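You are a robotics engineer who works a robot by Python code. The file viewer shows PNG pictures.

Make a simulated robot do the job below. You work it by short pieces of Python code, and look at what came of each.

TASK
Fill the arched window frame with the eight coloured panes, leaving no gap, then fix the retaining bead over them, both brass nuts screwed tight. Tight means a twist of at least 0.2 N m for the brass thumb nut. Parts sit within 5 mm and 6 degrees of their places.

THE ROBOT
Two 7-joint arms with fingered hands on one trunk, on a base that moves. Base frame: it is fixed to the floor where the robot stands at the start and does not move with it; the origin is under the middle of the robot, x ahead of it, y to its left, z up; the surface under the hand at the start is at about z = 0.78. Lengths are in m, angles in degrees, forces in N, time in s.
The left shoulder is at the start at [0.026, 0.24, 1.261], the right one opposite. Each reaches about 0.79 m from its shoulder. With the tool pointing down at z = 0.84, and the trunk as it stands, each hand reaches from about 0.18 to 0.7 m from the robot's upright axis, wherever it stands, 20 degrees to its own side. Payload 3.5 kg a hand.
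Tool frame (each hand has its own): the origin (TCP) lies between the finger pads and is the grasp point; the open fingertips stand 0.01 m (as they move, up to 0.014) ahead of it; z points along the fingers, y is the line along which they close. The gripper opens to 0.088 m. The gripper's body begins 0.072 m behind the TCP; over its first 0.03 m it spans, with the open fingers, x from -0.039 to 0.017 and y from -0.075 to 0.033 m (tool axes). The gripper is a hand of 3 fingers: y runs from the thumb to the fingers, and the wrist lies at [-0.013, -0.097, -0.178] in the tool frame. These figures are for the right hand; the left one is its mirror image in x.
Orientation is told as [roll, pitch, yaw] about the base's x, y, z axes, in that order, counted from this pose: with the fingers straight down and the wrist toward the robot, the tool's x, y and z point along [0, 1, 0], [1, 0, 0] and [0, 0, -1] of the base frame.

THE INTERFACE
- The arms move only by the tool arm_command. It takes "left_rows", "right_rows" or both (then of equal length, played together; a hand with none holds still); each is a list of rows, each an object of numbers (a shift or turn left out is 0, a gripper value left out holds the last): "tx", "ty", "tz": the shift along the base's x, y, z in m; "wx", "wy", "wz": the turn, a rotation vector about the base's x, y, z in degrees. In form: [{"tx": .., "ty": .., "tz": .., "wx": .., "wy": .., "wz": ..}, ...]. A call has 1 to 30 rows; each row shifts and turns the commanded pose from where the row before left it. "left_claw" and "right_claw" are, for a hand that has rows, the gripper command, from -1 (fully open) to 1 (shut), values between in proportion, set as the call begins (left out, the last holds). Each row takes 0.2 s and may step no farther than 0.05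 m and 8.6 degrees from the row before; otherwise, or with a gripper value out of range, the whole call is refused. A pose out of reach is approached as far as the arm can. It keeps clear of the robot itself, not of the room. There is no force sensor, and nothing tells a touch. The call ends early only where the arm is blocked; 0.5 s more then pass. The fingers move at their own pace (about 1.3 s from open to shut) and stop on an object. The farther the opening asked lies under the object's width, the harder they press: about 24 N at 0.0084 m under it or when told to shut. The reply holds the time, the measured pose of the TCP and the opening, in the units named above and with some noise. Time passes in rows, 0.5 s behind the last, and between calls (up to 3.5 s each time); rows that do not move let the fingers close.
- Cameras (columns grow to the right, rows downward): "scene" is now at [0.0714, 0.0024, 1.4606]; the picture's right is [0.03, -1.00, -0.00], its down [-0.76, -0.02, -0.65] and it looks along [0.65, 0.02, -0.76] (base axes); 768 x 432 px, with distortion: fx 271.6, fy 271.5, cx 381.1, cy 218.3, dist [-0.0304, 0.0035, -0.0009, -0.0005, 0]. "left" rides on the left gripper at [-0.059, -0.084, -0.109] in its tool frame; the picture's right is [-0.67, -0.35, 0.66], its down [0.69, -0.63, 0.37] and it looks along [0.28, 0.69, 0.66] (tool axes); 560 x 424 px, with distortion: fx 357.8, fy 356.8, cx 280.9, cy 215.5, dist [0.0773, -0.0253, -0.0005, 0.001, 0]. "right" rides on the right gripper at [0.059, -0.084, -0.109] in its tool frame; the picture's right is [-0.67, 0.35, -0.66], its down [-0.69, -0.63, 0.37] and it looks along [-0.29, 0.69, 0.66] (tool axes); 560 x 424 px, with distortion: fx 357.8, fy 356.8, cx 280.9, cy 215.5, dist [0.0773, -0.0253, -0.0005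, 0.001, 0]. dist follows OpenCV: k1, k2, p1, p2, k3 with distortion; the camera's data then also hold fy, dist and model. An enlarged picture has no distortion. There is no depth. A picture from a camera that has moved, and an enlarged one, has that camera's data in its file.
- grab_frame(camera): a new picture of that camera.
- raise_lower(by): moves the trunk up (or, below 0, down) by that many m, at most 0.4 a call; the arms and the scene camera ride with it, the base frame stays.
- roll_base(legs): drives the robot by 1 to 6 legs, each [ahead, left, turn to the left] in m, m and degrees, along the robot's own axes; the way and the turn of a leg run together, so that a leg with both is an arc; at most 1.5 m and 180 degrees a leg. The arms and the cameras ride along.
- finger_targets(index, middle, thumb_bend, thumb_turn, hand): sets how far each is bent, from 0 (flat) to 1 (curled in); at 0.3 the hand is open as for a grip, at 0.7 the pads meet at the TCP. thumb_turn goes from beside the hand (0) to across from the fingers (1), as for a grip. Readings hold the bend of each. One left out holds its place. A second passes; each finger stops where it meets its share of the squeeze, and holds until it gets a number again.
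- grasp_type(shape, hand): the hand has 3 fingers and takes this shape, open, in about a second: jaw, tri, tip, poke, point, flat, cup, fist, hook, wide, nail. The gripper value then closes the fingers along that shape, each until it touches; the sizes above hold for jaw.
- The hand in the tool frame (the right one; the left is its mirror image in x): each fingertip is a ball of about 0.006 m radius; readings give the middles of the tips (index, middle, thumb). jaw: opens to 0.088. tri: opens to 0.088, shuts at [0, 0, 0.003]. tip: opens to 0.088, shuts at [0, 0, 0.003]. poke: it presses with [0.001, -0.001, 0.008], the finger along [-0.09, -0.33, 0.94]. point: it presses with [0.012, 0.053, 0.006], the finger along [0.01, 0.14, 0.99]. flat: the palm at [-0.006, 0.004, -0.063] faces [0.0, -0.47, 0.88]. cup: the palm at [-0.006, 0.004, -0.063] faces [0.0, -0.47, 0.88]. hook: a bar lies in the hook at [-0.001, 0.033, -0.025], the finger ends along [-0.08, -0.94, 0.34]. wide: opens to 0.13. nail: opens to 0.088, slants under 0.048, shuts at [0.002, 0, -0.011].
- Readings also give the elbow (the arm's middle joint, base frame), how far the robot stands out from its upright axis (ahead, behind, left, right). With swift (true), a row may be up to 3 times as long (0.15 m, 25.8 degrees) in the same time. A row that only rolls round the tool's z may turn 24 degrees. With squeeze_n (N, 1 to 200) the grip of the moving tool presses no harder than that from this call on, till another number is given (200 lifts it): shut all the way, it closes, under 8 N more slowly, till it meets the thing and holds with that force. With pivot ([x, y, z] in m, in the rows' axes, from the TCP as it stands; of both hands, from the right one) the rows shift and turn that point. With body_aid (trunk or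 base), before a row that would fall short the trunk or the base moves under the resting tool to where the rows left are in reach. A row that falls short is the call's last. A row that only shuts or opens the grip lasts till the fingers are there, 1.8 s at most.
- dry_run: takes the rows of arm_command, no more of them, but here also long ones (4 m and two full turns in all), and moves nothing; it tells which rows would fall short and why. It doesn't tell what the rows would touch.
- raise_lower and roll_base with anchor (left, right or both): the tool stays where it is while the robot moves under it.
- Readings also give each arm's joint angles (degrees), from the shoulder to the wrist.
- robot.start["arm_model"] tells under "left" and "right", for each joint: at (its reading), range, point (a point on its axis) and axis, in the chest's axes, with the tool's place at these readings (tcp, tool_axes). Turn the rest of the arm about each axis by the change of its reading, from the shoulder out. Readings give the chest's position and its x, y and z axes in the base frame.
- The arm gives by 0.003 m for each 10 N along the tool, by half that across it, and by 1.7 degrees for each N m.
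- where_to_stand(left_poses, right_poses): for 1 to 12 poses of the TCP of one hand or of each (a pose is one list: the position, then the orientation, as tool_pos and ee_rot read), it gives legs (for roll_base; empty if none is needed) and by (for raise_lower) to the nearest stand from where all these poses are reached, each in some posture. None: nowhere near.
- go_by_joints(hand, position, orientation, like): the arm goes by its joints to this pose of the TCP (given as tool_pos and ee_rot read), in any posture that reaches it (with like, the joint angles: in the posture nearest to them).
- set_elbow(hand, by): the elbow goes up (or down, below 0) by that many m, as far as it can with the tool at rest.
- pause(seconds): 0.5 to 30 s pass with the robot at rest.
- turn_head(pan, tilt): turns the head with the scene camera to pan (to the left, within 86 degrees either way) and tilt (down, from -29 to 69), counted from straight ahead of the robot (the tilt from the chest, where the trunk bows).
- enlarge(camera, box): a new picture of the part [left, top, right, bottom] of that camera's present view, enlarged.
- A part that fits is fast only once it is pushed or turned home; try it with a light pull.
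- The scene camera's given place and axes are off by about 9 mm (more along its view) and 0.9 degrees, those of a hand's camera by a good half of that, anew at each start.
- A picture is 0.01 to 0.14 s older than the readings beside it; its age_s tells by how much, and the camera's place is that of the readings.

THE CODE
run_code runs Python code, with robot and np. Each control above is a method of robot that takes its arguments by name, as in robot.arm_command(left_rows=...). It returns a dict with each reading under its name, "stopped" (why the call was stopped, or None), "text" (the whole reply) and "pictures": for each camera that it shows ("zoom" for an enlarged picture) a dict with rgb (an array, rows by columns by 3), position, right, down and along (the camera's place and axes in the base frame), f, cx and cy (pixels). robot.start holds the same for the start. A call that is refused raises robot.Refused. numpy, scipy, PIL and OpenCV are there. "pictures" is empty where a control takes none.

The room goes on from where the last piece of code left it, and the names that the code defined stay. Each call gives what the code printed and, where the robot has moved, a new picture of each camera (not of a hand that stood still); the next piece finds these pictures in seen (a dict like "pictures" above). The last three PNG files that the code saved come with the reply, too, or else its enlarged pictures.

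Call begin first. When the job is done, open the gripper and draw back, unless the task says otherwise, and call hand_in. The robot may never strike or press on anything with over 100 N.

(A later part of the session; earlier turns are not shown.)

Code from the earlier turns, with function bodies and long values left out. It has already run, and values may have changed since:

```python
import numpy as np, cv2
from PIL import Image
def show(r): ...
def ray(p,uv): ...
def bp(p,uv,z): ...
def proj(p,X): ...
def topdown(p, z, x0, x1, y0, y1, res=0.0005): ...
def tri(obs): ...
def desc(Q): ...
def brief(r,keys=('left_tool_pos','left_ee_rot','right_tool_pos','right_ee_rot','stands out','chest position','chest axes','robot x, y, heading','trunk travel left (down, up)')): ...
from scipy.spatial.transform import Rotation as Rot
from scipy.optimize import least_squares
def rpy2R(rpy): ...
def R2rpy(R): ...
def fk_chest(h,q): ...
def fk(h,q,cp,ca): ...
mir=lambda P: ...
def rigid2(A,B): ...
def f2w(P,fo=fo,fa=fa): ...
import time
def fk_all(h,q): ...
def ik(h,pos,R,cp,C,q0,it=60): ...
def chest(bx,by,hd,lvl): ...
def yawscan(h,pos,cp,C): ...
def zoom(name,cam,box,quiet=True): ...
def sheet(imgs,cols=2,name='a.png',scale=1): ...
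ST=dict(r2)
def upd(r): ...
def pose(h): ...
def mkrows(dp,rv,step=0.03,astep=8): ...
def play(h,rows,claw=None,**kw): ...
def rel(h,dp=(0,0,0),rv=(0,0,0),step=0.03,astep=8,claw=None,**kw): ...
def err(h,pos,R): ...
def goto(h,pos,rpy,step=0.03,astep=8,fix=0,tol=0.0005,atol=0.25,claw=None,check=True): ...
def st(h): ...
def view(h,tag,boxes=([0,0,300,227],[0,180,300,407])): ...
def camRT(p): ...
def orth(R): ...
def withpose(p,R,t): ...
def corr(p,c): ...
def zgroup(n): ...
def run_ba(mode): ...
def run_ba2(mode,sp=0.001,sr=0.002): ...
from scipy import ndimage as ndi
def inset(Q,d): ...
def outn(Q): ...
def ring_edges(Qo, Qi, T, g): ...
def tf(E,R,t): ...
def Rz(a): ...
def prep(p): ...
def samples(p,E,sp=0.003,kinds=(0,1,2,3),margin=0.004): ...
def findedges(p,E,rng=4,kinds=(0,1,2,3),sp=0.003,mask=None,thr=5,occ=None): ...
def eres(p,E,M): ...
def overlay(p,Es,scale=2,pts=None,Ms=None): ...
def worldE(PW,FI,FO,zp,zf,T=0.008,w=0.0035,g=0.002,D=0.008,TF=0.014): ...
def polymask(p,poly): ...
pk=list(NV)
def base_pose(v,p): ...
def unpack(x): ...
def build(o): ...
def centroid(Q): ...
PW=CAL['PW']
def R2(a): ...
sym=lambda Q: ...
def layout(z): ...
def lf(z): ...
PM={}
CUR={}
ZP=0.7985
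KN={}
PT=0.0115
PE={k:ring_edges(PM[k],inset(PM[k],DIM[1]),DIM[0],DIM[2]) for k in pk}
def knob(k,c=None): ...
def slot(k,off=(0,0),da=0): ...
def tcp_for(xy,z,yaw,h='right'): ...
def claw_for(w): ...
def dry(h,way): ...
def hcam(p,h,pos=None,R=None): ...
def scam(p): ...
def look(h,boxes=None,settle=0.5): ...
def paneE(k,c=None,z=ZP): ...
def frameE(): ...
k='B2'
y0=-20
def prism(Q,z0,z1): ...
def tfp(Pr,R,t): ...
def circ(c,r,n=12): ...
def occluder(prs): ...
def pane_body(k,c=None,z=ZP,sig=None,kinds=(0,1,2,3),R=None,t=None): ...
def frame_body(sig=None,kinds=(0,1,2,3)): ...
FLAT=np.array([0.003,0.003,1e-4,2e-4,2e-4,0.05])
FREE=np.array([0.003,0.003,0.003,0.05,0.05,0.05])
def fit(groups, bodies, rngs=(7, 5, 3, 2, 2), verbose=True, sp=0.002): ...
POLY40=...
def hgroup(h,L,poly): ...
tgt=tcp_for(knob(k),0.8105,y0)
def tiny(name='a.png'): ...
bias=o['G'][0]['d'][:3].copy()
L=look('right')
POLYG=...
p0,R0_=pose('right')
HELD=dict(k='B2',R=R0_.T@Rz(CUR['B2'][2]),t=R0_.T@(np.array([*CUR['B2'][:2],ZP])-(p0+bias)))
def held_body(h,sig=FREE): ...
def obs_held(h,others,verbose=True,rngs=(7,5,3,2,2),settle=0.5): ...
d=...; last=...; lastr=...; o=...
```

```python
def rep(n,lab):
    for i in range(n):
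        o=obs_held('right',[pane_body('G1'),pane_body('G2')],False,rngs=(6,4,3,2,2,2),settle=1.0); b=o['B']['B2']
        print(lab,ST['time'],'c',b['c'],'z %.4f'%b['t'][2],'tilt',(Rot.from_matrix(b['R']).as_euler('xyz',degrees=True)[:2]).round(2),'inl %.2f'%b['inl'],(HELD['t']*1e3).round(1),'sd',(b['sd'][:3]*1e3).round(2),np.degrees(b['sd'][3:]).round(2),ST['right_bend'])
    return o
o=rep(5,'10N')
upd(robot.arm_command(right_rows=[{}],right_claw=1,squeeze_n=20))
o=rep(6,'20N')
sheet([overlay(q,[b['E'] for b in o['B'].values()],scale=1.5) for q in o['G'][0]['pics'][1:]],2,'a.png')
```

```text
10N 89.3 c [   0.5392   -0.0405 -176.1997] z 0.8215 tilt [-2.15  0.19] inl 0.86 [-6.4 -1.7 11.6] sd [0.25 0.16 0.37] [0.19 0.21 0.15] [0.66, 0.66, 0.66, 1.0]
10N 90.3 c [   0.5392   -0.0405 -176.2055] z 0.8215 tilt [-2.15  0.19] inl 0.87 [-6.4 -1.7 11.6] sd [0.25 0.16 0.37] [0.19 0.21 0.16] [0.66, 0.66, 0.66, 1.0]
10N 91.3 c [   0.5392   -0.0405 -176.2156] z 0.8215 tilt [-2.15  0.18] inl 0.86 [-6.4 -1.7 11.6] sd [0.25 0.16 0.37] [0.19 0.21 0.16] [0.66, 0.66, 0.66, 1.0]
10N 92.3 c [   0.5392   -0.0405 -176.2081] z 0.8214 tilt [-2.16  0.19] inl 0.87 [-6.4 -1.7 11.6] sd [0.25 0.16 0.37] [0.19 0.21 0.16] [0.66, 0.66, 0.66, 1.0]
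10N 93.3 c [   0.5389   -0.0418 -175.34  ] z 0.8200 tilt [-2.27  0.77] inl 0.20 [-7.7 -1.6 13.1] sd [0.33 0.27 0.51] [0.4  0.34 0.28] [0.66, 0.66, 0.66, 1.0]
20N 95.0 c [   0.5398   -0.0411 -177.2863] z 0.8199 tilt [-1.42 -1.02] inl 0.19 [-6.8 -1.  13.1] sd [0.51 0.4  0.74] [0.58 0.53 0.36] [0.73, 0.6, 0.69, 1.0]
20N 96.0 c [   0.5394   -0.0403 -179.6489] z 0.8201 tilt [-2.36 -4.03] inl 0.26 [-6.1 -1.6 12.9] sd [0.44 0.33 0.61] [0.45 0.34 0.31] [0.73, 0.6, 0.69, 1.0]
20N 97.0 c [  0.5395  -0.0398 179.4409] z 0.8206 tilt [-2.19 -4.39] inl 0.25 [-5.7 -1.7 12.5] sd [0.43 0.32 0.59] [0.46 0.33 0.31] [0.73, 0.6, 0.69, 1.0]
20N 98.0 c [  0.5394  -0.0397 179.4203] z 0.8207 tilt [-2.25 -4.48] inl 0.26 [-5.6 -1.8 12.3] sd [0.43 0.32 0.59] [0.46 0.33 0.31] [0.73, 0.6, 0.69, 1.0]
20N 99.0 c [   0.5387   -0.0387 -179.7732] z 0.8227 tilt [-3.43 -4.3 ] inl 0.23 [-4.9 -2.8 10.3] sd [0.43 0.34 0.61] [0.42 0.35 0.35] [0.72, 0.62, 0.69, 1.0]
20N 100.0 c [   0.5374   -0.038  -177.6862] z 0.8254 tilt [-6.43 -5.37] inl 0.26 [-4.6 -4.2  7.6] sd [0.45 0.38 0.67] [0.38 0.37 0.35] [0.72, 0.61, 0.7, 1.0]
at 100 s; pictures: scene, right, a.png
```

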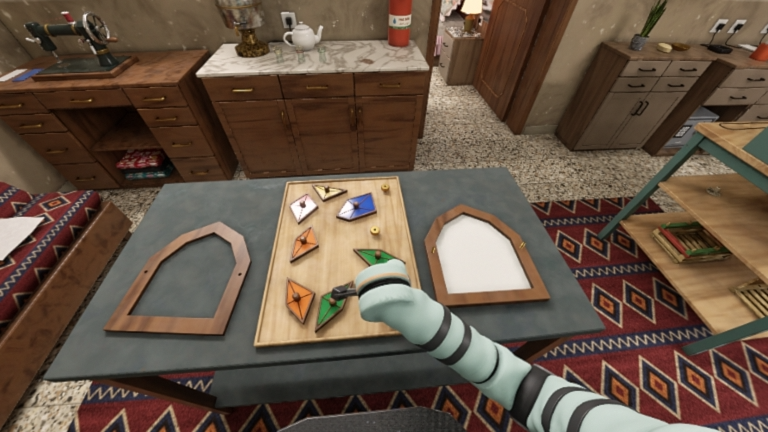

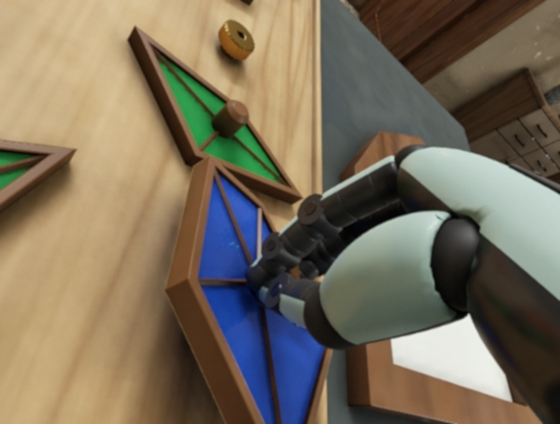

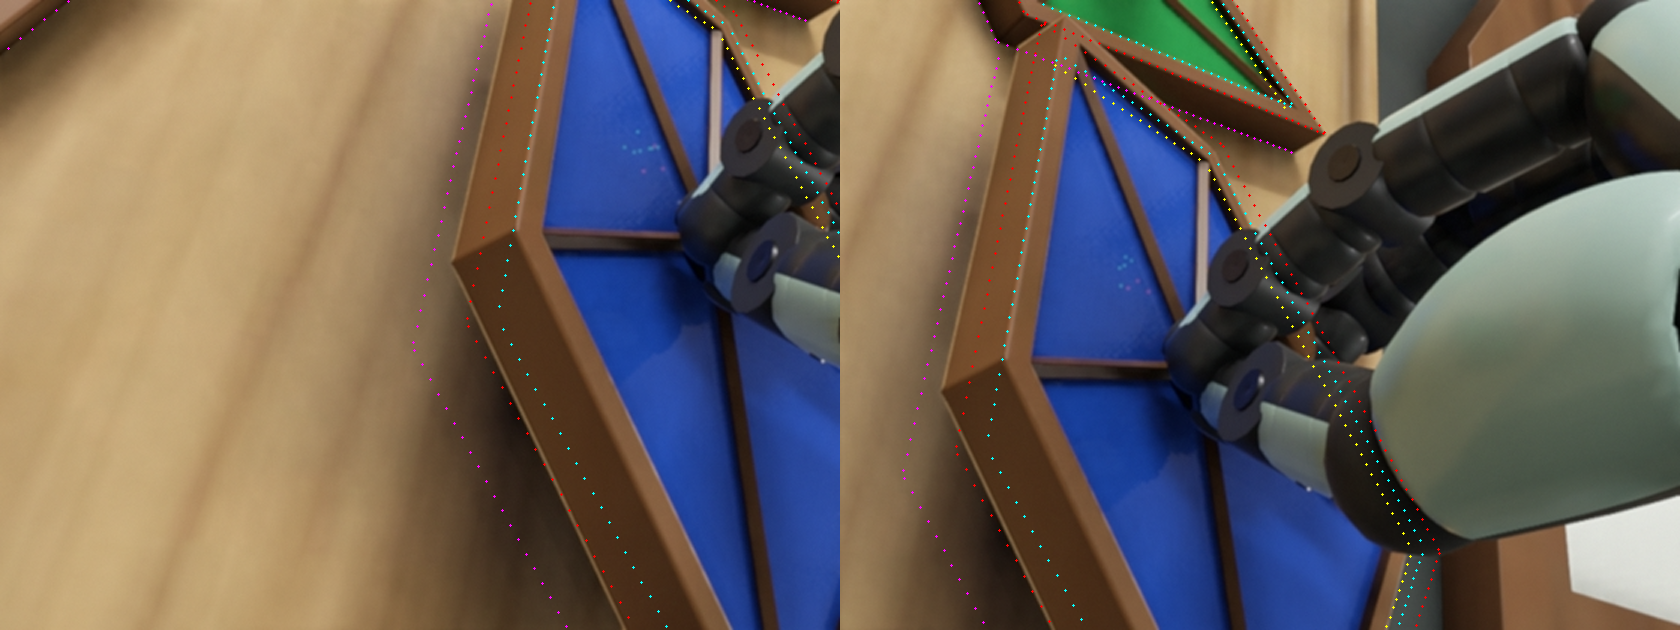

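```python
q=o['G'][0]['pics'][2]
uv=(np.array([(1062,20),(1003,358),(1212,152),(943,390),(1017,47)],float)-[840,0])/1.5
Pm=np.array([[*PM['B2'][0],0],[*PM['B2'][4],0],[*PM['B2'][1],0],[*PM['B2'][4],-PT],[*PM['B2'][0],-PT]])
p_,R_=pose('right')
def f(x):
    R=Rot.from_rotvec(x[3:]).as_matrix()@Rz(-176); t=np.array([0.539,-0.04,0.8215])+x[:3]
    kn=R@np.array([*KN['B2'],0.009])+t
    return np.r_[(proj(q,Pm@R.T+t)-uv).ravel(),(kn-(p_+R_@[-0.004,0,0.003]))/0.002]
s_=least_squares(f,np.zeros(6),x_scale=0.01); print(s_.fun.round(1))
R=Rot.from_rotvec(s_.x[3:]).as_matrix()@Rz(-176); t=np.array([0.539,-0.04,0.8215])+s_.x[:3]
HELD['R']=R_.T@R; HELD['t']=R_.T@(t-p_)
o=obs_held('right',[pane_body('G1'),pane_body('G2')],True,settle=0); b=o['B']['B2']
print(Rot.from_matrix(b['R']).as_euler('xyz',degrees=True),b['t']); print(np.c_[PM['B2'],[-PT]*5]@b['R'].T+b['t']); print(np.c_[PW['B2']])
sheet([overlay(q,[b['E'] for b in o['B'].values()],scale=1.5) for q in o['G'][0]['pics'][1:]],2,'a.png')
```

```text
[ 0.9 -2.1  0.8 -0.4 -0.1  0.3 -1.2  0.8 -0.3  1.9  5.2 -0.1 -0.1]
  B2 n=531 inl=0.70 d mm [ 0.4 -0.3 -0.5] deg [ 0.01 -0.78  0.16] z 0.8214
  G1 n=507 inl=0.98 
  G2 n=56 inl=0.96 
  cam0 d mm [ 0.  -0.1 -0. ] deg [-0.02 -0.    0.01]
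[-11.8972 -12.3813 179.0951] [ 0.5453 -0.0405  0.8214]
[[ 0.6009  0.0034  0.807 ]
 [ 0.5984 -0.0369  0.7987]
 [ 0.5365 -0.0944  0.7994]
 [ 0.4735 -0.051   0.8226]
 [ 0.5312  0.0045  0.8222]]
[[ 0.5914  0.0066]
 [ 0.5951 -0.0345]
 [ 0.5413 -0.0994]
 [ 0.4704 -0.0622]
 [ 0.5203  0.    ]]
at 100 s; pictures: a.png
```

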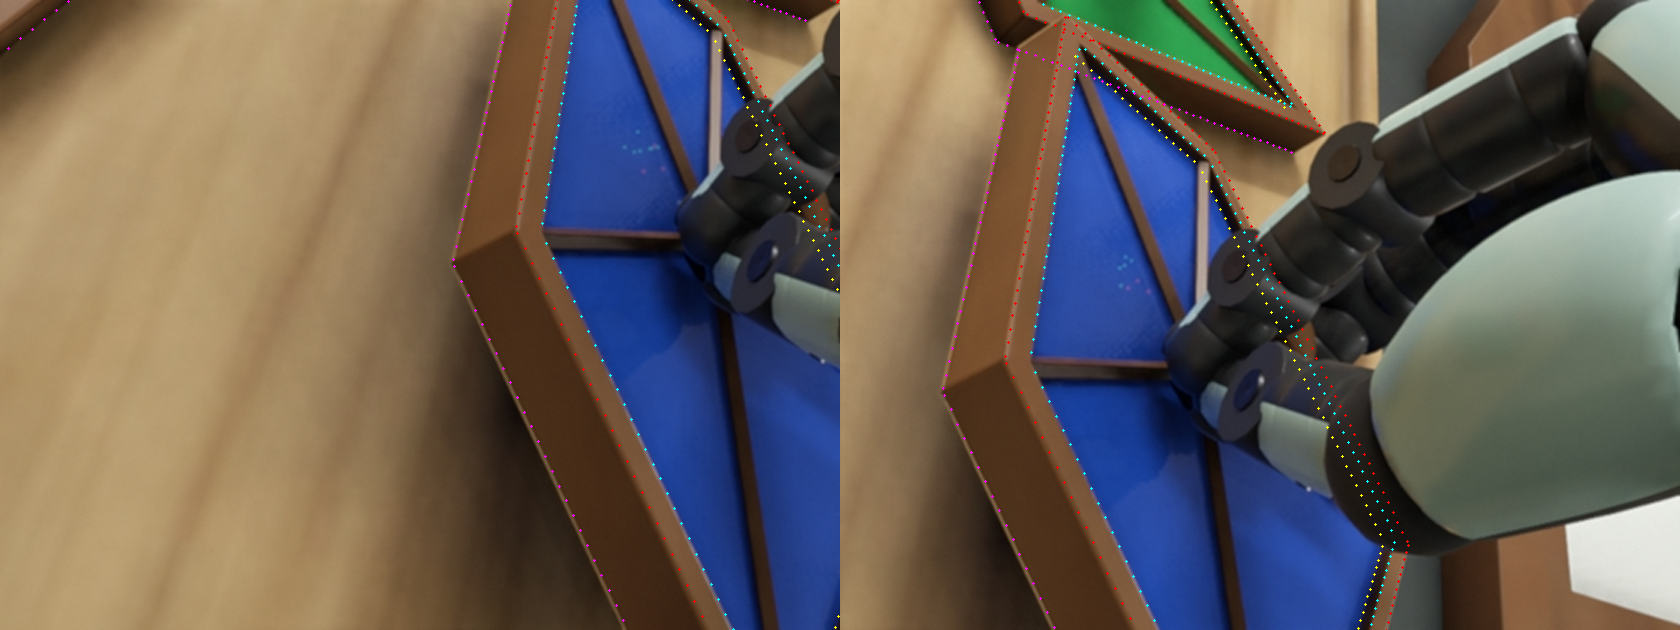

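```python
n=b['R'][:,2]; ax=np.cross(n,[0,0,1]); rv=ax/np.linalg.norm(ax)*np.degrees(np.arccos(n[2])); print(rv)
p_,R_=pose('right'); dR=Rot.from_rotvec(rv,degrees=True).as_matrix()
cen=np.array([0.543,-0.030,0.8215])
pn=cen+dR@(p_-b['t'])
rows=mkrows(pn-p_,rv,astep=4)
print(robot.dry_run(right_rows=rows+[{'tz':-0.023}])['text'])
play('right',rows); st('right')
o=obs_held('right',[pane_body('G1'),pane_body('G2')],True); b=o['B']['B2']
print(Rot.from_matrix(b['R']).as_euler('xyz',degrees=True),b['t']); print(np.c_[PM['B2'],[-PT]*5]@b['R'].T+b['t'])
sheet([overlay(q,[b['E'] for b in o['B'].values()],scale=1) for q in o['G'][0]['pics'][1:]],2,'a.png')
```

```text
[-12.1804 -12.0109   0.    ]
every row is in reach
right fingertips at the last pose, as now bent (base frame): [[0.541, -0.015, 0.807], [0.549, -0.037, 0.809], [0.538, -0.021, 0.808]]
right t 101.3 [0.5388, -0.0217, 0.8316] [-7.5, -15.2, -18.6] w 0.0029 el [0.3326, -0.2283, 0.8843] q [29.3, 7.7, -55.8, 111.3, 28.3, -150.6, 130.3]
  B2 n=530 inl=0.82 d mm [-0.2  0.3  0.1] deg [ 0.32  0.45 -0.37] z 0.8220
  G1 n=390 inl=0.99 
  G2 n=58 inl=0.91 
  cam0 d mm [-0.2 -0.6  0.5] deg [-0.   -0.04 -0.05]
[ -0.0854  -0.5914 177.3423] [ 0.5431 -0.0292  0.822 ]
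[[ 0.6016  0.0115  0.81  ]
 [ 0.5997 -0.0297  0.81  ]
 [ 0.5373 -0.0867  0.8105]
 [ 0.4722 -0.0402  0.8112]
 [ 0.5304  0.0148  0.8107]]
at 102 s; pictures: scene, right, a.png
```

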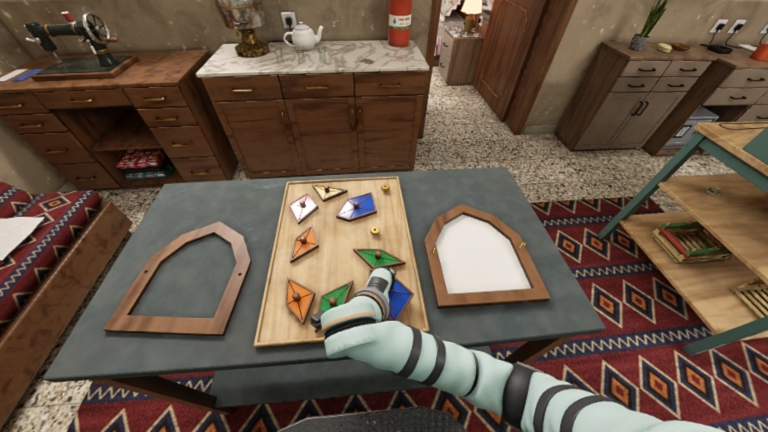

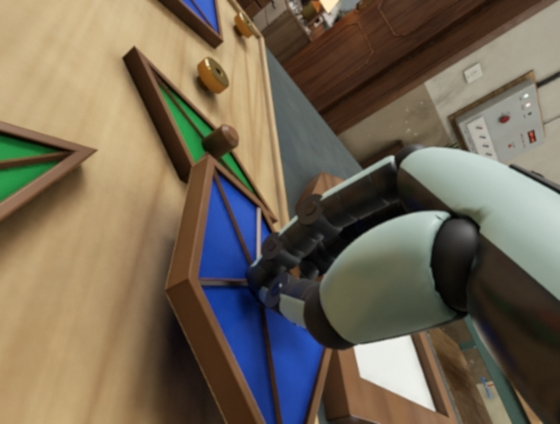

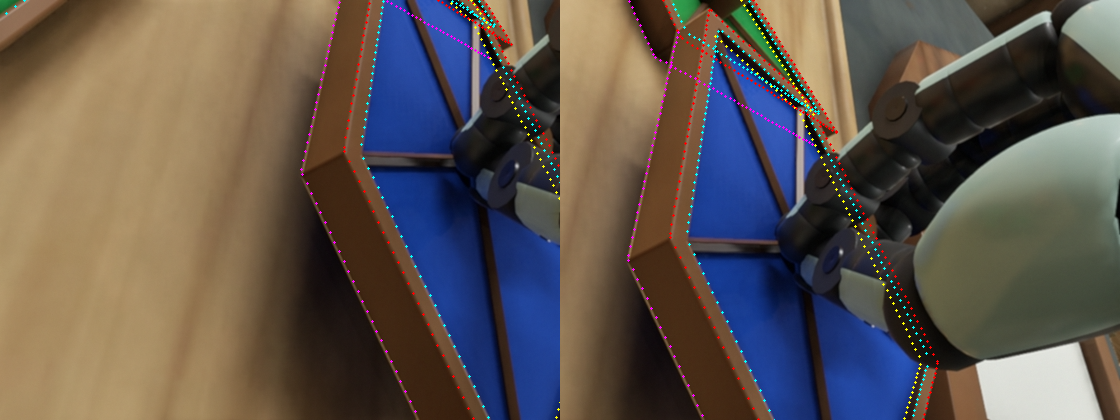

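```python
print(PW['G1'])
rel('right',(0,0,-0.0225),step=0.005); st('right')
upd(robot.arm_command(right_rows=[{}],right_claw=claw_for(0.03))); st('right')
rel('right',(0,0,0.03),step=0.008,claw=claw_for(0.03))
y0=-15
goto('right',tcp_for([0.547,-0.026],0.85,y0),[0,0,y0],claw=claw_for(0.04),astep=4); st('right')
CUR['B2']=b['c'].copy()
L=look('right')
o=fit([hgroup('right',L,POLY40)],[pane_body('B2',sig=FLAT),pane_body('G1'),pane_body('G2')],rngs=(12,8,5,3,2,2))
sheet([overlay(q,[b['E'] for b in o['B'].values()],scale=1) for q in o['G'][0]['pics'][1:]],2,'a.png')
```

```text
[[ 0.6755  0.0543]
 [ 0.6726 -0.0175]
 [ 0.6328 -0.0777]
 [ 0.6163  0.0015]]
right t 103.2 [0.5391, -0.0222, 0.8081] [-7.6, -15.2, -18.6] w 0.0029 el [0.3397, -0.238, 0.8881] q [30.5, 10.0, -59.0, 108.3, 28.8, -147.2, 133.5]
right t 104.7 [0.5387, -0.0224, 0.808] [-7.5, -15.2, -18.6] w 0.0326 el [0.3397, -0.238, 0.8881] q [30.4, 10.0, -59.0, 108.4, 28.8, -147.1, 133.5]
right t 107.2 [0.5453, -0.0232, 0.8511] [0.1, 0.0, -15.3] w 0.0392 el [0.3404, -0.2373, 0.8849] q [29.5, 8.4, -42.9, 117.6, 45.1, -147.7, 122.5]
  B2 n=591 inl=0.06 d mm [0.8 0.4 0. ] deg [-0.   -0.    1.52] z 0.7985
  G1 n=651 inl=0.47 
  G2 n=77 inl=0.52 
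  cam0 d mm [-1.9  1.2  1. ] deg [-0.04  0.03 -0.07]
at 108 s; pictures: scene, right, a.png
```

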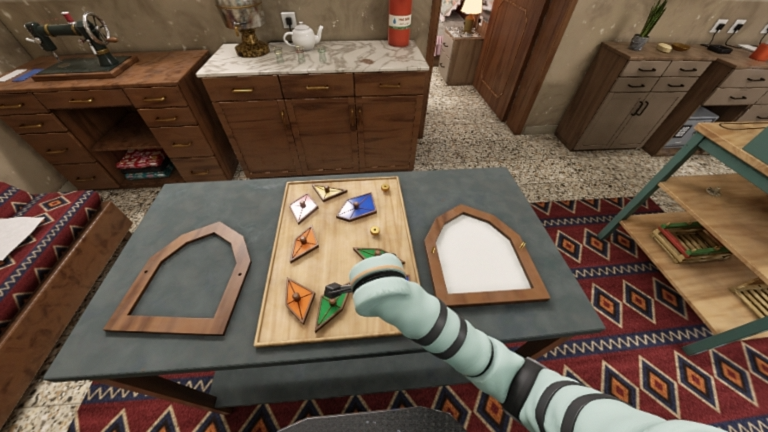

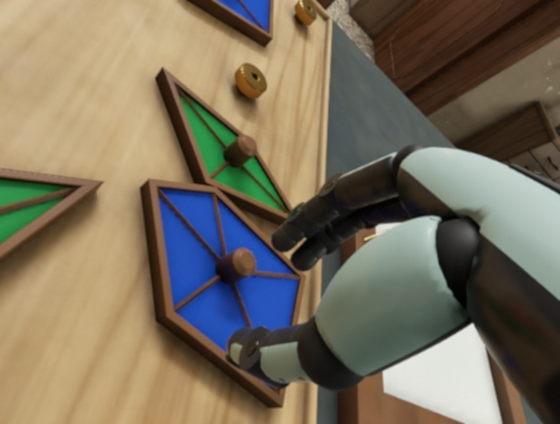

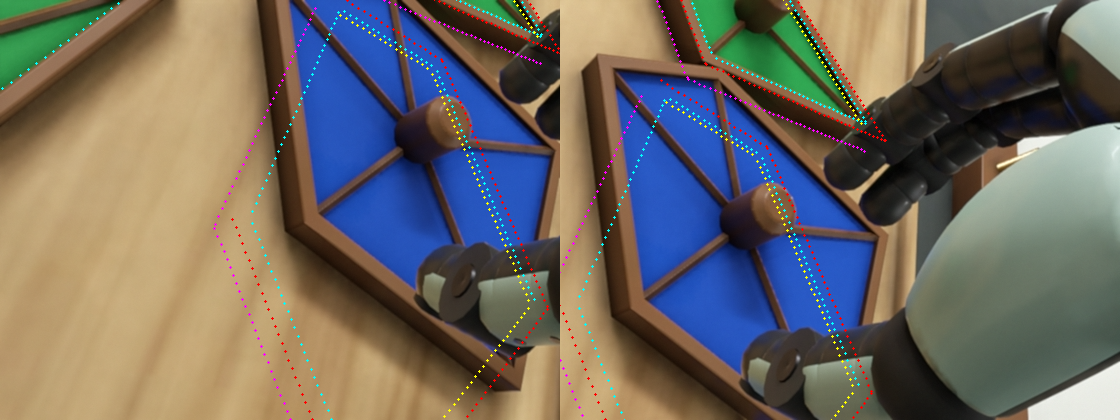

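```python
def gradimgs(p,sig):
    key='_g%g'%sig
    if key not in p:
        im=p['rgb'].astype(np.float32)
        gx=np.stack([ndi.gaussian_filter(im[...,c],sig,order=(0,1)) for c in range(3)],-1); gy=np.stack([ndi.gaussian_filter(im[...,c],sig,order=(1,0)) for c in range(3)],-1)
        p[key]=((gx*gx).sum(2),(gx*gy).sum(2),(gy*gy).sum(2))
    return p[key]
def escore(pics,masks,E,sig,pre):
    tot=0
    for p,m,(idx,ts) in zip(pics,masks,pre):
        if len(idx)==0: continue
        P,Q=E[0][idx],E[1][idx]; Xs=P+ts[:,None]*(Q-P); uv=proj(p,Xs); d=proj(p,Xs+0.01*(Q-P))-uv; d/=np.linalg.norm(d,axis=1,keepdims=True)
        H,W=p['rgb'].shape[:2]; u=uv.round().astype(int); ok=(u[:,0]>=0)&(u[:,0]<W)&(u[:,1]>=0)&(u[:,1]<H); u=u[ok]; d=d[ok]
        a,b_,c=[g[u[:,1],u[:,0]] for g in gradimgs(p,sig)]
        gn=a*d[:,1]**2-2*b_*d[:,0]*d[:,1]+c*d[:,0]**2; gt=a+c-gn
        v=np.tanh(np.sqrt(np.maximum(gn-3*gt,0))*sig/15)
        if m is not None: v=v*~m[u[:,1],u[:,0]]
        tot+=v.sum()
    return tot
def search(pics,masks,k,c0,z=ZP,dxy=0.03,da=40,kinds=(0,1,2,3),n=2500,seed=0):
    rs=np.random.RandomState(seed); pre=[samples(p,paneE(k,c0,z),0.004,kinds) for p in pics]
    cand=np.array(c0)+(rs.rand(n,3)*2-1)*[dxy,dxy,da]; cand[0]=c0
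    for sig,sp_,keep,m in ((4,(0.002,0.002,2.5),25,25),(2.5,(0.001,0.001,1.2),10,40),(1.5,(0.0004,0.0004,0.5),4,50),(1.2,None,1,0)):
        sc=np.array([escore(pics,masks,paneE(k,c,z),sig,pre) for c in cand]); top=cand[np.argsort(-sc)[:keep]]
        if sp_ is None: return top[0]
        cand=np.vstack([top]+[c+rs.randn(m,3)*sp_ for c in top])
g=hgroup('right',L,POLY40)
t0=time.time()
CUR['B2']=search(L,g['masks'],'B2',np.array([0.565,-0.03,200.]),dxy=0.015,da=20); CUR['G1']=search(L,g['masks'],'G1',CUR['G1'],dxy=0.006,da=6,n=300); print(CUR['B2'],CUR['G1'],time.time()-t0)
o=fit([g],[pane_body('B2',sig=FLAT),pane_body('G1',sig=FLAT),pane_body('G2'),pane_body('B1')],rngs=(5,3,2,2))
for k_ in('B2','G1'): CUR[k_]=o['B'][k_]['c']; print(k_,CUR[k_])
sheet([overlay(q,[b['E'] for b in o['B'].values()],scale=1) for q in o['G'][0]['pics']],3,'a.png')
```

```text
[  0.5709  -0.0337 208.972 ] [  0.6494  -0.0087 -93.4605] 5.1894097328186035
  B2 n=749 inl=0.98 d mm [0.5 0.6 0. ] deg [ 0.   -0.    0.14] z 0.7985
  G1 n=611 inl=0.98 d mm [ 0.5  0.1 -0. ] deg [ 0.    0.   -0.07] z 0.7985
  G2 n=68 inl=0.96 
  B1 n=149 inl=1.00 
  cam0 d mm [0.3 0.7 0.3] deg [-0.01 -0.01 -0.  ]
B2 [   0.5714   -0.0331 -150.8909]
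G1 [  0.6499  -0.0086 -93.5334]
at 108 s; pictures: a.png
```

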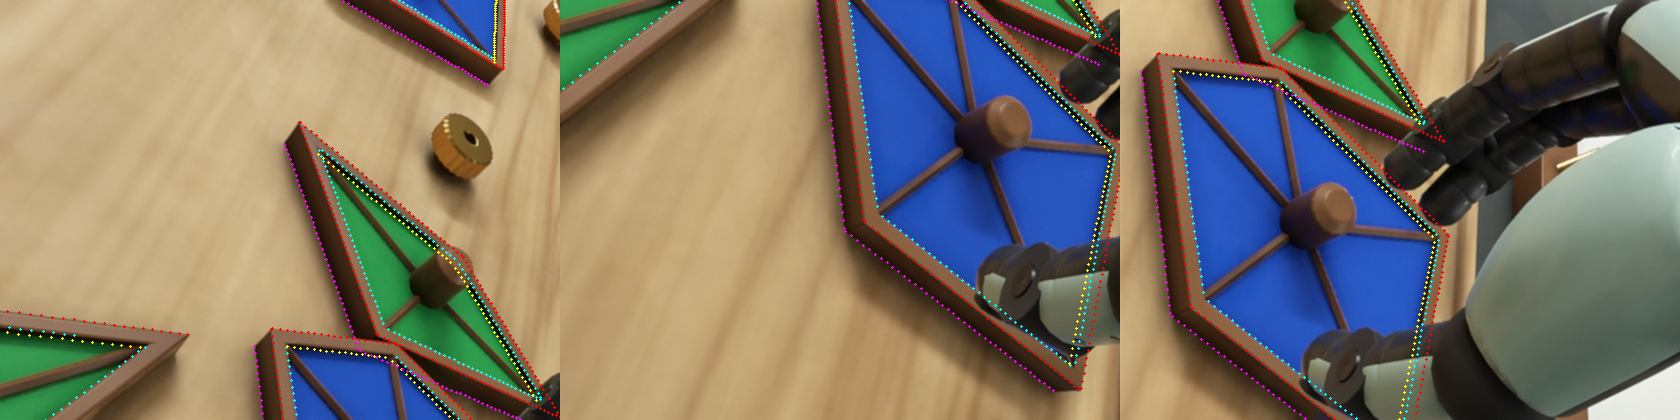

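```python
PLACED=[]
def refs(k,n=4):
    c=CUR[k][:2]; ks=sorted([j for j in pk if j!=k],key=lambda j:np.linalg.norm(CUR[j][:2]-c))[:n]
    return [pane_body(j,kinds=(0,2,3) if j in PLACED else (0,1,2,3)) for j in ks]
def approach(h,k,yaw,zg=0.8095,hover=True):
    if hover:
        goto(h,tcp_for(knob(k),0.84,yaw,h),[0,0,yaw],claw=claw_for(0.04),step=0.025)
    for it in range(6):
        L=look(h); o=fit([hgroup(h,L,POLY40)],[pane_body(k,sig=FLAT*[.3,.3,1,1,1,.4])]+refs(k),verbose=False)
        b=o['B'][k]; CUR[k]=b['c']; g=o['G'][0]
        d=tcp_for(knob(k),zg,yaw,h)-g['pos']
        print('  appr',it,'inl %.2f'%b['inl'],'d',(d*1e3).round(1),'cam',(g['d'][:3]*1e3).round(1))
        if b['inl']<0.7: raise RuntimeError('bad fit')
        if np.linalg.norm(d[:2])<0.0007 and abs(d[2])<0.001: break
        if it==5: break
        if d[2]<-0.02: rel(h,d*[1,1,0.6],step=0.008)
        elif d[2]<-0.005: rel(h,d,step=0.004)
        else: rel(h,d*0.8)
    R=g['dR']@pose(h)[1]
    HELD.update(k=k,R=R.T@b['R'],t=R.T@(b['t']-g['pos']),h=h)
    return o
def rep(h,n,lab,others,settle=1.0):
    for i in range(n):
        o=obs_held(h,others,False,rngs=(7,5,3,2,2),settle=settle); b=o['B'][HELD['k']]
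        print(lab,ST['time'],'c',b['c'],'z %.4f'%b['t'][2],'tilt',(Rot.from_matrix(b['R']).as_euler('xyz',degrees=True)[:2]).round(2),'inl %.2f'%b['inl'],(HELD['t']*1e3).round(1),ST[h+'_bend'],ST[h+'_gripper_width'])
    return o
def showfit(o,gi=0,sel=(0,1,2),scale=1,name='a.png'):
    ps=o['G'][gi]['pics']; sheet([overlay(ps[i],[b['E'] for b in o['B'].values()],scale=scale) for i in sel if i<len(ps)],3,name)
k='B2';y0=-15
o=approach('right',k,y0)
upd(robot.arm_command(right_rows=[{}],right_claw=claw_for(0.02),squeeze_n=5))
upd(robot.arm_command(right_rows=[{}],right_claw=claw_for(0.008),squeeze_n=5)); st('right')
o=rep('right',2,'down',refs(k))
rel('right',(0,0,0.006),step=0.003)
o=rep('right',8,'up',refs(k),settle=2)
showfit(o)
```

```text
appr 0 inl 0.97 d [ -1.4  -0.6 -29.1] cam [ 0.5 -0.   0.4]
  appr 1 inl 0.94 d [ -0.9  -0.4 -11. ] cam [ 0.7 -0.6 -0.2]
  appr 2 inl 0.93 d [ 0.  -0.1 -1.5] cam [ 0.1 -0.4  0. ]
  appr 3 inl 0.95 d [-0.4  1.  -0.1] cam [-0.2 -0.2 -0. ]
  appr 4 inl 0.93 d [-0.1 -0.9 -0.4] cam [ 0.   0.4 -0.2]
  appr 5 inl 0.93 d [ 0.8 -0.3  0.8] cam [ 0.4 -0.1 -0.3]
right t 117.5 [0.5726, -0.0251, 0.8088] [0.1, -0.1, -14.8] w 0.0136 el [0.3667, -0.2669, 0.9007] q [34.1, 15.6, -47.9, 109.5, 41.7, -131.1, 120.5]
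down 118.5 c [   0.5698   -0.0329 -150.3023] z 0.7983 tilt [0.14 0.38] inl 0.98 [-8.3 -1.1 10.2] [0.67, 0.65, 0.64, 1.0] 0.0132
down 119.5 c [   0.5697   -0.033  -150.2723] z 0.7983 tilt [0.15 0.37] inl 0.98 [-8.4 -1.1 10.3] [0.67, 0.65, 0.64, 1.0] 0.0124
up 122.2 c [   0.569    -0.0324 -151.7297] z 0.8058 tilt [-2.45  2.28] inl 0.77 [-8.  -2.8  9.6] [0.67, 0.66, 0.64, 1.0] 0.0119
up 124.2 c [   0.5691   -0.0324 -151.5952] z 0.8056 tilt [-2.56  2.5 ] inl 0.77 [-8.  -2.7  9.8] [0.67, 0.66, 0.64, 1.0] 0.0119
up 126.2 c [   0.5691   -0.0324 -151.5189] z 0.8055 tilt [-2.55  2.61] inl 0.75 [-8.  -2.7  9.9] [0.67, 0.66, 0.65, 1.0] 0.0118
up 128.2 c [   0.5694   -0.0321 -150.4471] z 0.8056 tilt [-3.18  3.3 ] inl 0.76 [-7.6 -2.5  9.7] [0.67, 0.66, 0.65, 1.0] 0.0119
up 130.2 c [   0.5693   -0.0321 -150.4125] z 0.8056 tilt [-3.2   3.32] inl 0.76 [-7.6 -2.5  9.7] [0.67, 0.66, 0.65, 1.0] 0.0119
up 132.2 c [   0.5693   -0.0321 -150.428 ] z 0.8057 tilt [-3.21  3.31] inl 0.76 [-7.6 -2.5  9.7] [0.67, 0.66, 0.65, 1.0] 0.0119
up 134.2 c [   0.5693   -0.0321 -150.4139] z 0.8056 tilt [-3.22  3.35] inl 0.77 [-7.6 -2.6  9.7] [0.67, 0.66, 0.65, 1.0] 0.0119
up 136.2 c [   0.5697   -0.0327 -148.4206] z 0.8052 tilt [-1.59  4.2 ] inl 0.83 [-8.1 -2.  10.2] [0.67, 0.66, 0.66, 1.0] 0.0104
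at 136 s; pictures: scene, right, a.png
```

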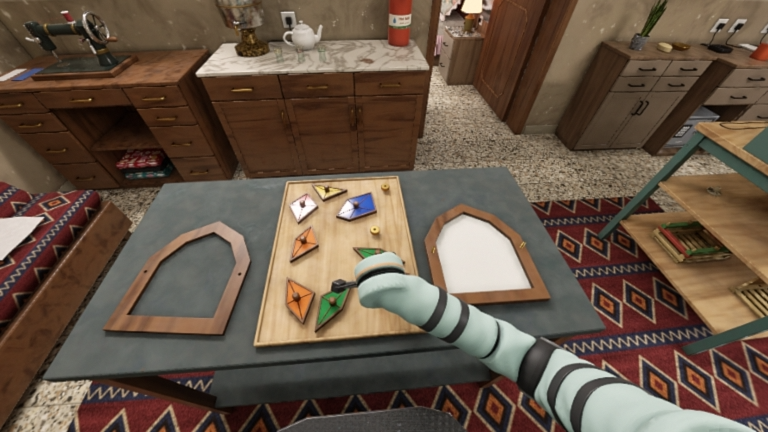

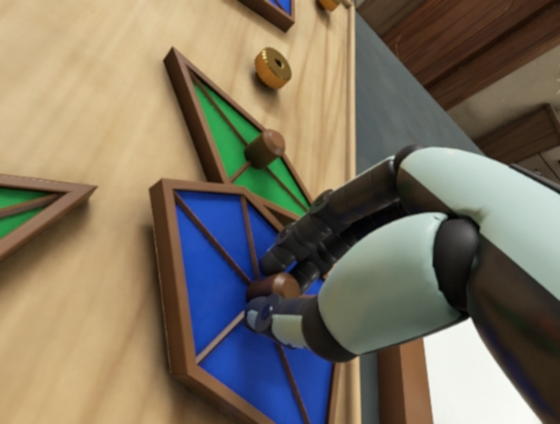

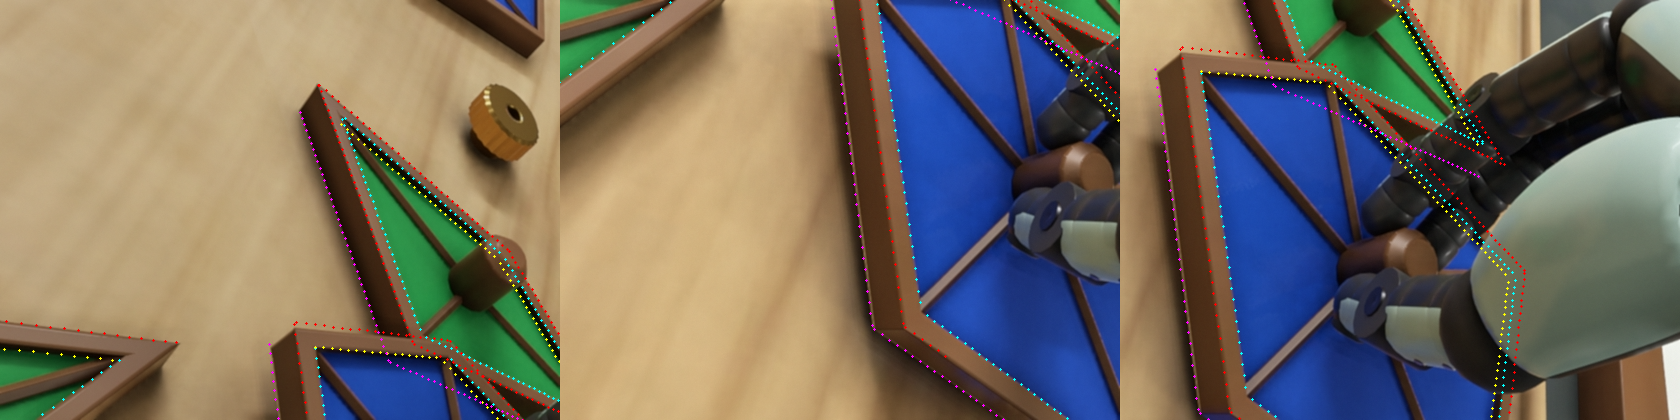

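```python
rel('right',(-0.006,0,0)); rel('right',(0,0,-0.007),step=0.002)
o=rep('right',1,'down',refs(k))
upd(robot.arm_command(right_rows=[{}],right_claw=claw_for(0.04)))
CUR[k]=o['B'][k]['c']
rel('right',(0,0,0.035),step=0.01)
L=look('right'); g=hgroup('right',L,POLY40)
c=search(L,g['masks'],k,CUR[k],dxy=0.006,da=8,n=400)
o=fit([g],[pane_body(k,c,sig=FLAT)]+refs(k),verbose=False); print('moved on release',o['B'][k]['c']-CUR[k],o['B'][k]['inl']); CUR[k]=o['B'][k]['c']
rel('right',(0,0,0.03),step=0.015)
r=upd(robot.grasp_type(shape='tip',hand='right')); print(ST['right_fingertips'],ST['right_bend'])
for w in (0.04,0.014,0.04):
    upd(robot.arm_command(right_rows=[{}],right_claw=claw_for(w))); print(w,ST['right_gripper_width'],ST['right_fingertips'],ST['right_bend'])
    if w==0.014: im=robot.grab_frame(camera='right')['pictures']['right']['rgb']
Image.fromarray(im).save('a.png')
```

```text
down 139.0 c [   0.5633   -0.0335 -149.766 ] z 0.7985 tilt [0.13 0.27] inl 0.97 [-9.4 -1.9  9.7] [0.67, 0.67, 0.65, 1.0] 0.0115
moved on release [ 0.0001  0.0001 -0.1369] 0.9912280701754386
[[-0.0007, 0.0492, 0.0023], [-0.008, -0.0027, -0.0352], [-0.0002, -0.0485, 0.0029]] [0.3, 0.91, 0.33, 0.98]
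0.04 0.0387 [[0.0001, 0.0255, 0.0032], [-0.0083, -0.0032, -0.0407], [0.0003, -0.0266, 0.0019]] [0.52, 0.93, 0.52, 1.0]
0.014 0.0133 [[0.001, 0.0136, 0.0033], [-0.0071, -0.003, -0.0386], [0.0, -0.0147, 0.0026]] [0.63, 0.93, 0.65, 1.0]
0.04 0.0386 [[0.0005, 0.0258, 0.0036], [-0.0065, -0.0024, -0.0406], [-0.0001, -0.0269, 0.0032]] [0.51, 0.93, 0.53, 1.0]
at 148 s; pictures: scene, right, a.png
```

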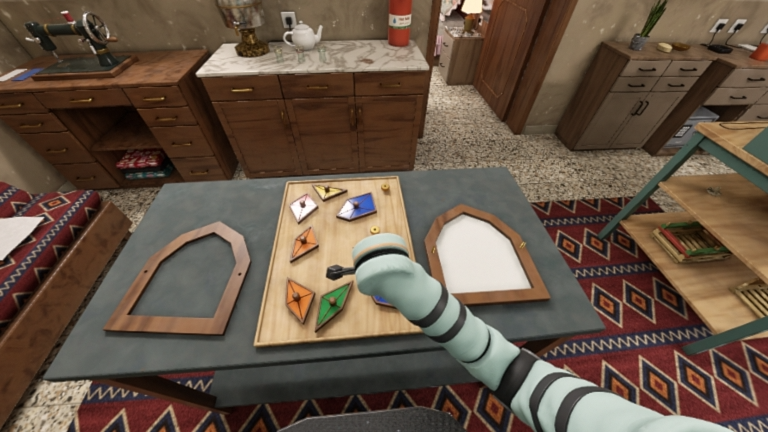

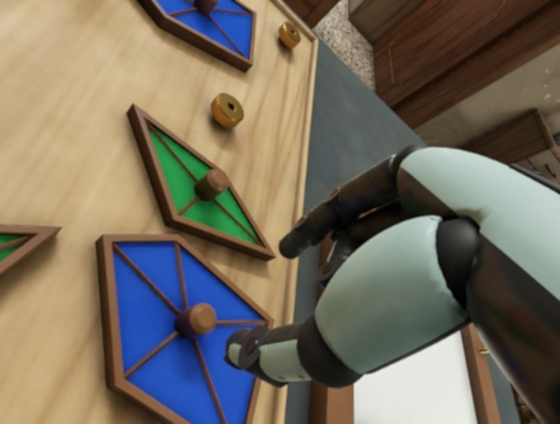

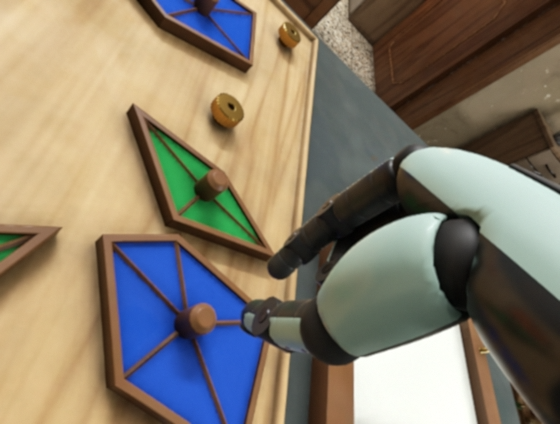

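```python
GOFF=np.array([0.0,-0.0005])
o=approach('right',k,y0,zg=0.810)
upd(robot.arm_command(right_rows=[{}],right_claw=claw_for(0.02),squeeze_n=10))
upd(robot.arm_command(right_rows=[{}],right_claw=1,squeeze_n=10)); st('right')
o=rep('right',2,'down',refs(k))
rel('right',(0,0,0.006),step=0.003)
o=rep('right',8,'up',refs(k),settle=2)
showfit(o)
```

```text
appr 0 inl 1.00 d [ -0.   -1.1 -31.1] cam [-0.3  0.2 -0.1]
  appr 1 inl 0.99 d [  0.2   0.5 -13.1] cam [-0.2  0.   0.5]
  appr 2 inl 0.97 d [-0.7  0.1  0.1] cam [-0.3 -0.6  0.1]
  appr 3 inl 0.97 d [-0.2  0.4  1.4] cam [ 0.2 -0.2 -0.1]
  appr 4 inl 0.97 d [ 1. -1. -0.] cam [ 0.3 -0.  -0.6]
  appr 5 inl 0.98 d [ 0.6 -0.8 -0. ] cam [ 0.3 -0.  -0.6]
right t 157.8 [0.5657, -0.0273, 0.8102] [-0.1, 0.0, -14.9] w 0.0138 el [0.3616, -0.2708, 0.8968] q [33.4, 16.1, -48.3, 111.3, 42.6, -132.8, 121.8]
down 158.8 c [   0.5653   -0.0348 -154.3399] z 0.7946 tilt [ 4.25 -1.63] inl 0.20 [-7.3  1.6 15.5] [0.67, 1.0, 0.62, 1.0] 0.0139
down 159.8 c [   0.5667   -0.0356 -153.6323] z 0.7922 tilt [ 5.48 -0.45] inl 0.19 [-7.6  3.2 18. ] [0.67, 1.0, 0.62, 1.0] 0.0139
up 162.6 c [   0.5681   -0.0359 -154.9398] z 0.7966 tilt [3.38 1.01] inl 0.19 [-6.7  3.  19. ] [0.67, 1.0, 0.62, 1.0] 0.0138
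up 164.6 c [   0.5687   -0.0337 -152.9101] z 0.7983 tilt [-0.1  -1.23] inl 0.52 [-4.5  2.9 17.3] [0.66, 1.0, 0.63, 1.0] 0.0137
up 166.6 c [   0.5681   -0.0321 -152.4162] z 0.7995 tilt [-2.79 -0.8 ] inl 0.59 [-3.1  2.  16.1] [0.66, 1.0, 0.63, 1.0] 0.0137
up 168.6 c [   0.5677   -0.0323 -151.1257] z 0.8004 tilt [-3.19 -2.11] inl 0.58 [-3.4  1.7 15.3] [0.65, 1.0, 0.63, 1.0] 0.0133
up 170.6 c [   0.5676   -0.0322 -151.2381] z 0.8007 tilt [-3.2  -2.33] inl 0.58 [-3.3  1.5 15. ] [0.65, 1.0, 0.63, 1.0] 0.0133
up 172.6 c [   0.5674   -0.0321 -151.3719] z 0.8010 tilt [-3.17 -2.6 ] inl 0.59 [-3.3  1.3 14.6] [0.65, 1.0, 0.63, 1.0] 0.0133
up 174.6 c [   0.5673   -0.0321 -151.4557] z 0.8012 tilt [-3.15 -2.75] inl 0.58 [-3.3  1.2 14.4] [0.65, 1.0, 0.63, 1.0] 0.0133
up 176.6 c [   0.5672   -0.032  -151.558 ] z 0.8014 tilt [-3.13 -2.89] inl 0.57 [-3.2  1.1 14.2] [0.65, 1.0, 0.63, 1.0] 0.0133
at 177 s; pictures: scene, right, a.png
```

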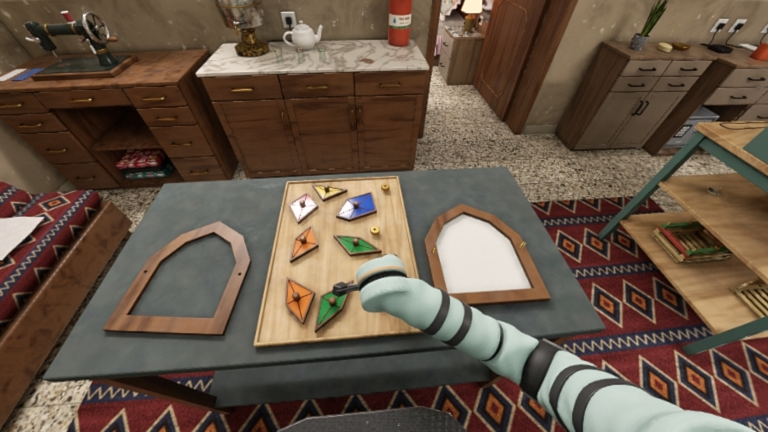

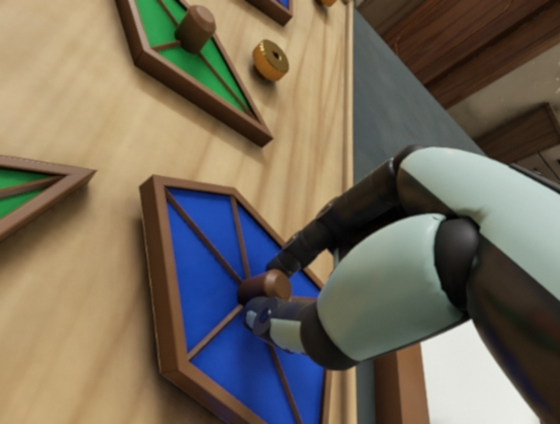

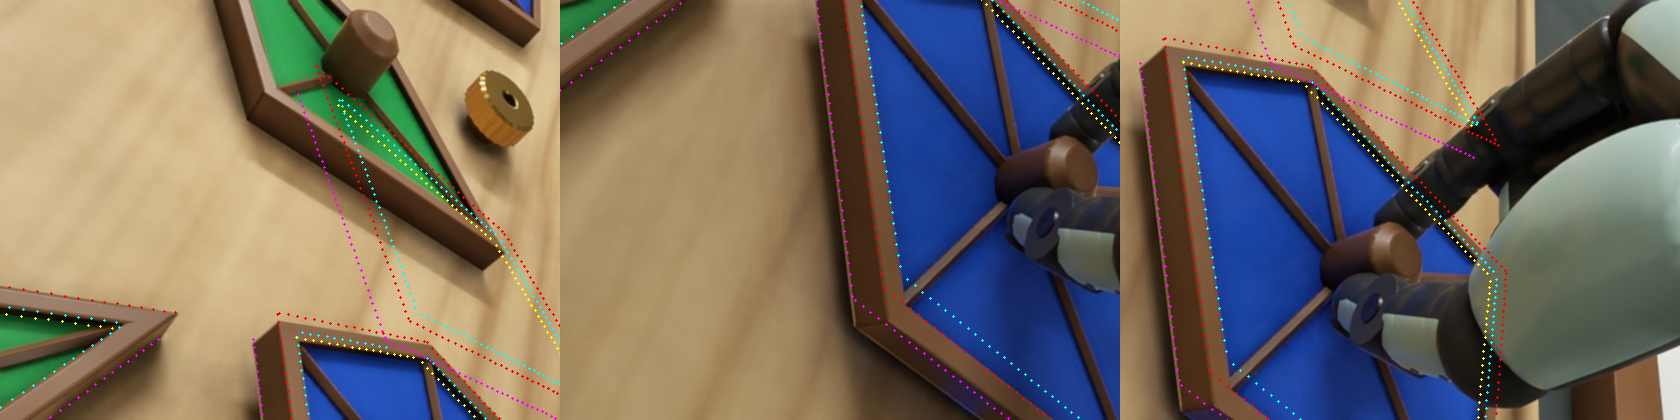

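```python
def szoom(Xc,half=0.08,z=ZP):
    p=robot.grab_frame(camera='scene')['pictures']['scene']
    pts=np.array([[Xc[0]+a,Xc[1]+b,z] for a in(-half,half) for b in(-half,half)]); uv=proj(scam(p),pts)
    lo=np.maximum(uv.min(0),0);hi=np.minimum(uv.max(0),[768,432])
    return scam(zoom('tmp','scene',[*lo,*hi]))
def sgroup(ps): return dict(pics=ps,pivot=np.array([0.65,-0.1,0.8]),sig=np.array([0.001]*3+[0.002]*3),masks=None)
sp=szoom([0.72,0.08],0.13)
c0=bp(scam(seen['scene']),[(357,245)],ZP)[0]
c=search([sp],[None],'G1',np.array([c0[0],c0[1],-100]),dxy=0.012,da=25)
o2=fit([sgroup([sp])],[pane_body('G1',c,sig=FLAT)]+[pane_body(j) for j in('O1','B1','R')]); CUR['G1']=o2['B']['G1']['c']; print(CUR['G1'])
def search6(h,L,masks,ya=10,ti=6,tr=0.0015,n=1500,seed=1,others=None):
    p,R=pose(h); k=HELD['k']; R0=R@HELD['R']; t0=p+R@HELD['t']; piv=t0+R0@np.array([*KN[k],0.009])
    def mk(x):
        dR=Rot.from_rotvec(x[3:],degrees=True).as_matrix(); return dR@R0,piv+dR@(t0-piv)+x[:3]
    rs=np.random.RandomState(seed); pre=[samples(q,tf(PE[k],R0,t0),0.003) for q in L]
    sc0=np.array([tr,tr,tr/2,ti,ti,ya]); cand=(rs.rand(n,6)*2-1)*sc0; cand[0]=0
    for sig,fac,keep,m in ((4,0.25,20,25),(2.5,0.12,10,40),(1.5,0.06,4,60),(1.2,None,1,0)):
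        sc=np.array([escore(L,masks,tf(PE[k],*mk(x)),sig,pre) for x in cand]); top=cand[np.argsort(-sc)[:keep]]
        if fac is None: break
        cand=np.vstack([top]+[c+rs.randn(m,6)*fac*np.array([0.0015,0.0015,0.001,6,6,8]) for c in top])
    Rn,tn=mk(top[0]); HELD['R']=R.T@Rn; HELD['t']=R.T@(tn-p)
def reset_held(h,k,yaw,grip_z=0.0115):
    p,R=pose(h); Rw=Rz(yaw); HELD.update(k=k,R=R.T@Rw,t=np.array([*GOFF,grip_z])-R.T@Rw@np.array([*KN[k],0]))
reset_held('right','B2',-151)
L=look('right',settle=0); g=hgroup('right',L,POLYG); search6('right',L,g['masks'])
o=obs_held('right',refs('B2'),settle=0,rngs=(4,3,2,2)); b=o['B']['B2']; print(b['c'],Rot.from_matrix(b['R']).as_euler('xyz',degrees=True),HELD['t']+HELD['R']@[*KN['B2'],0])
showfit(o); showfit(o2,name='b.png')
```

```text
G1 n=376 inl=0.91 d mm [-0.2  0.   0. ] deg [ 0.   -0.   -0.08] z 0.7985
  O1 n=255 inl=0.96 
  B1 n=288 inl=0.90 
  R n=210 inl=0.89 
  cam0 d mm [ 0.4  0.2 -0.5] deg [ 0.   -0.04  0.02]
[  0.687    0.0474 -96.8606]
  B2 n=458 inl=0.86 d mm [-0.2 -0.3  1.2] deg [-0.38  0.18  0.21] z 0.8046
  G2 n=73 inl=0.70 
  G1 n=260 inl=0.97 
  O2 n=0 inl=0.00 
  O1 n=0 inl=0.00 
  cam0 d mm [ 0.2 -0.2  0.3] deg [-0.01 -0.03  0.04]
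[   0.5623   -0.0325 -150.1811] [  -3.7678    0.0821 -150.1811] [ 0.0011 -0.0021  0.0111]
at 177 s; pictures: a.png
```

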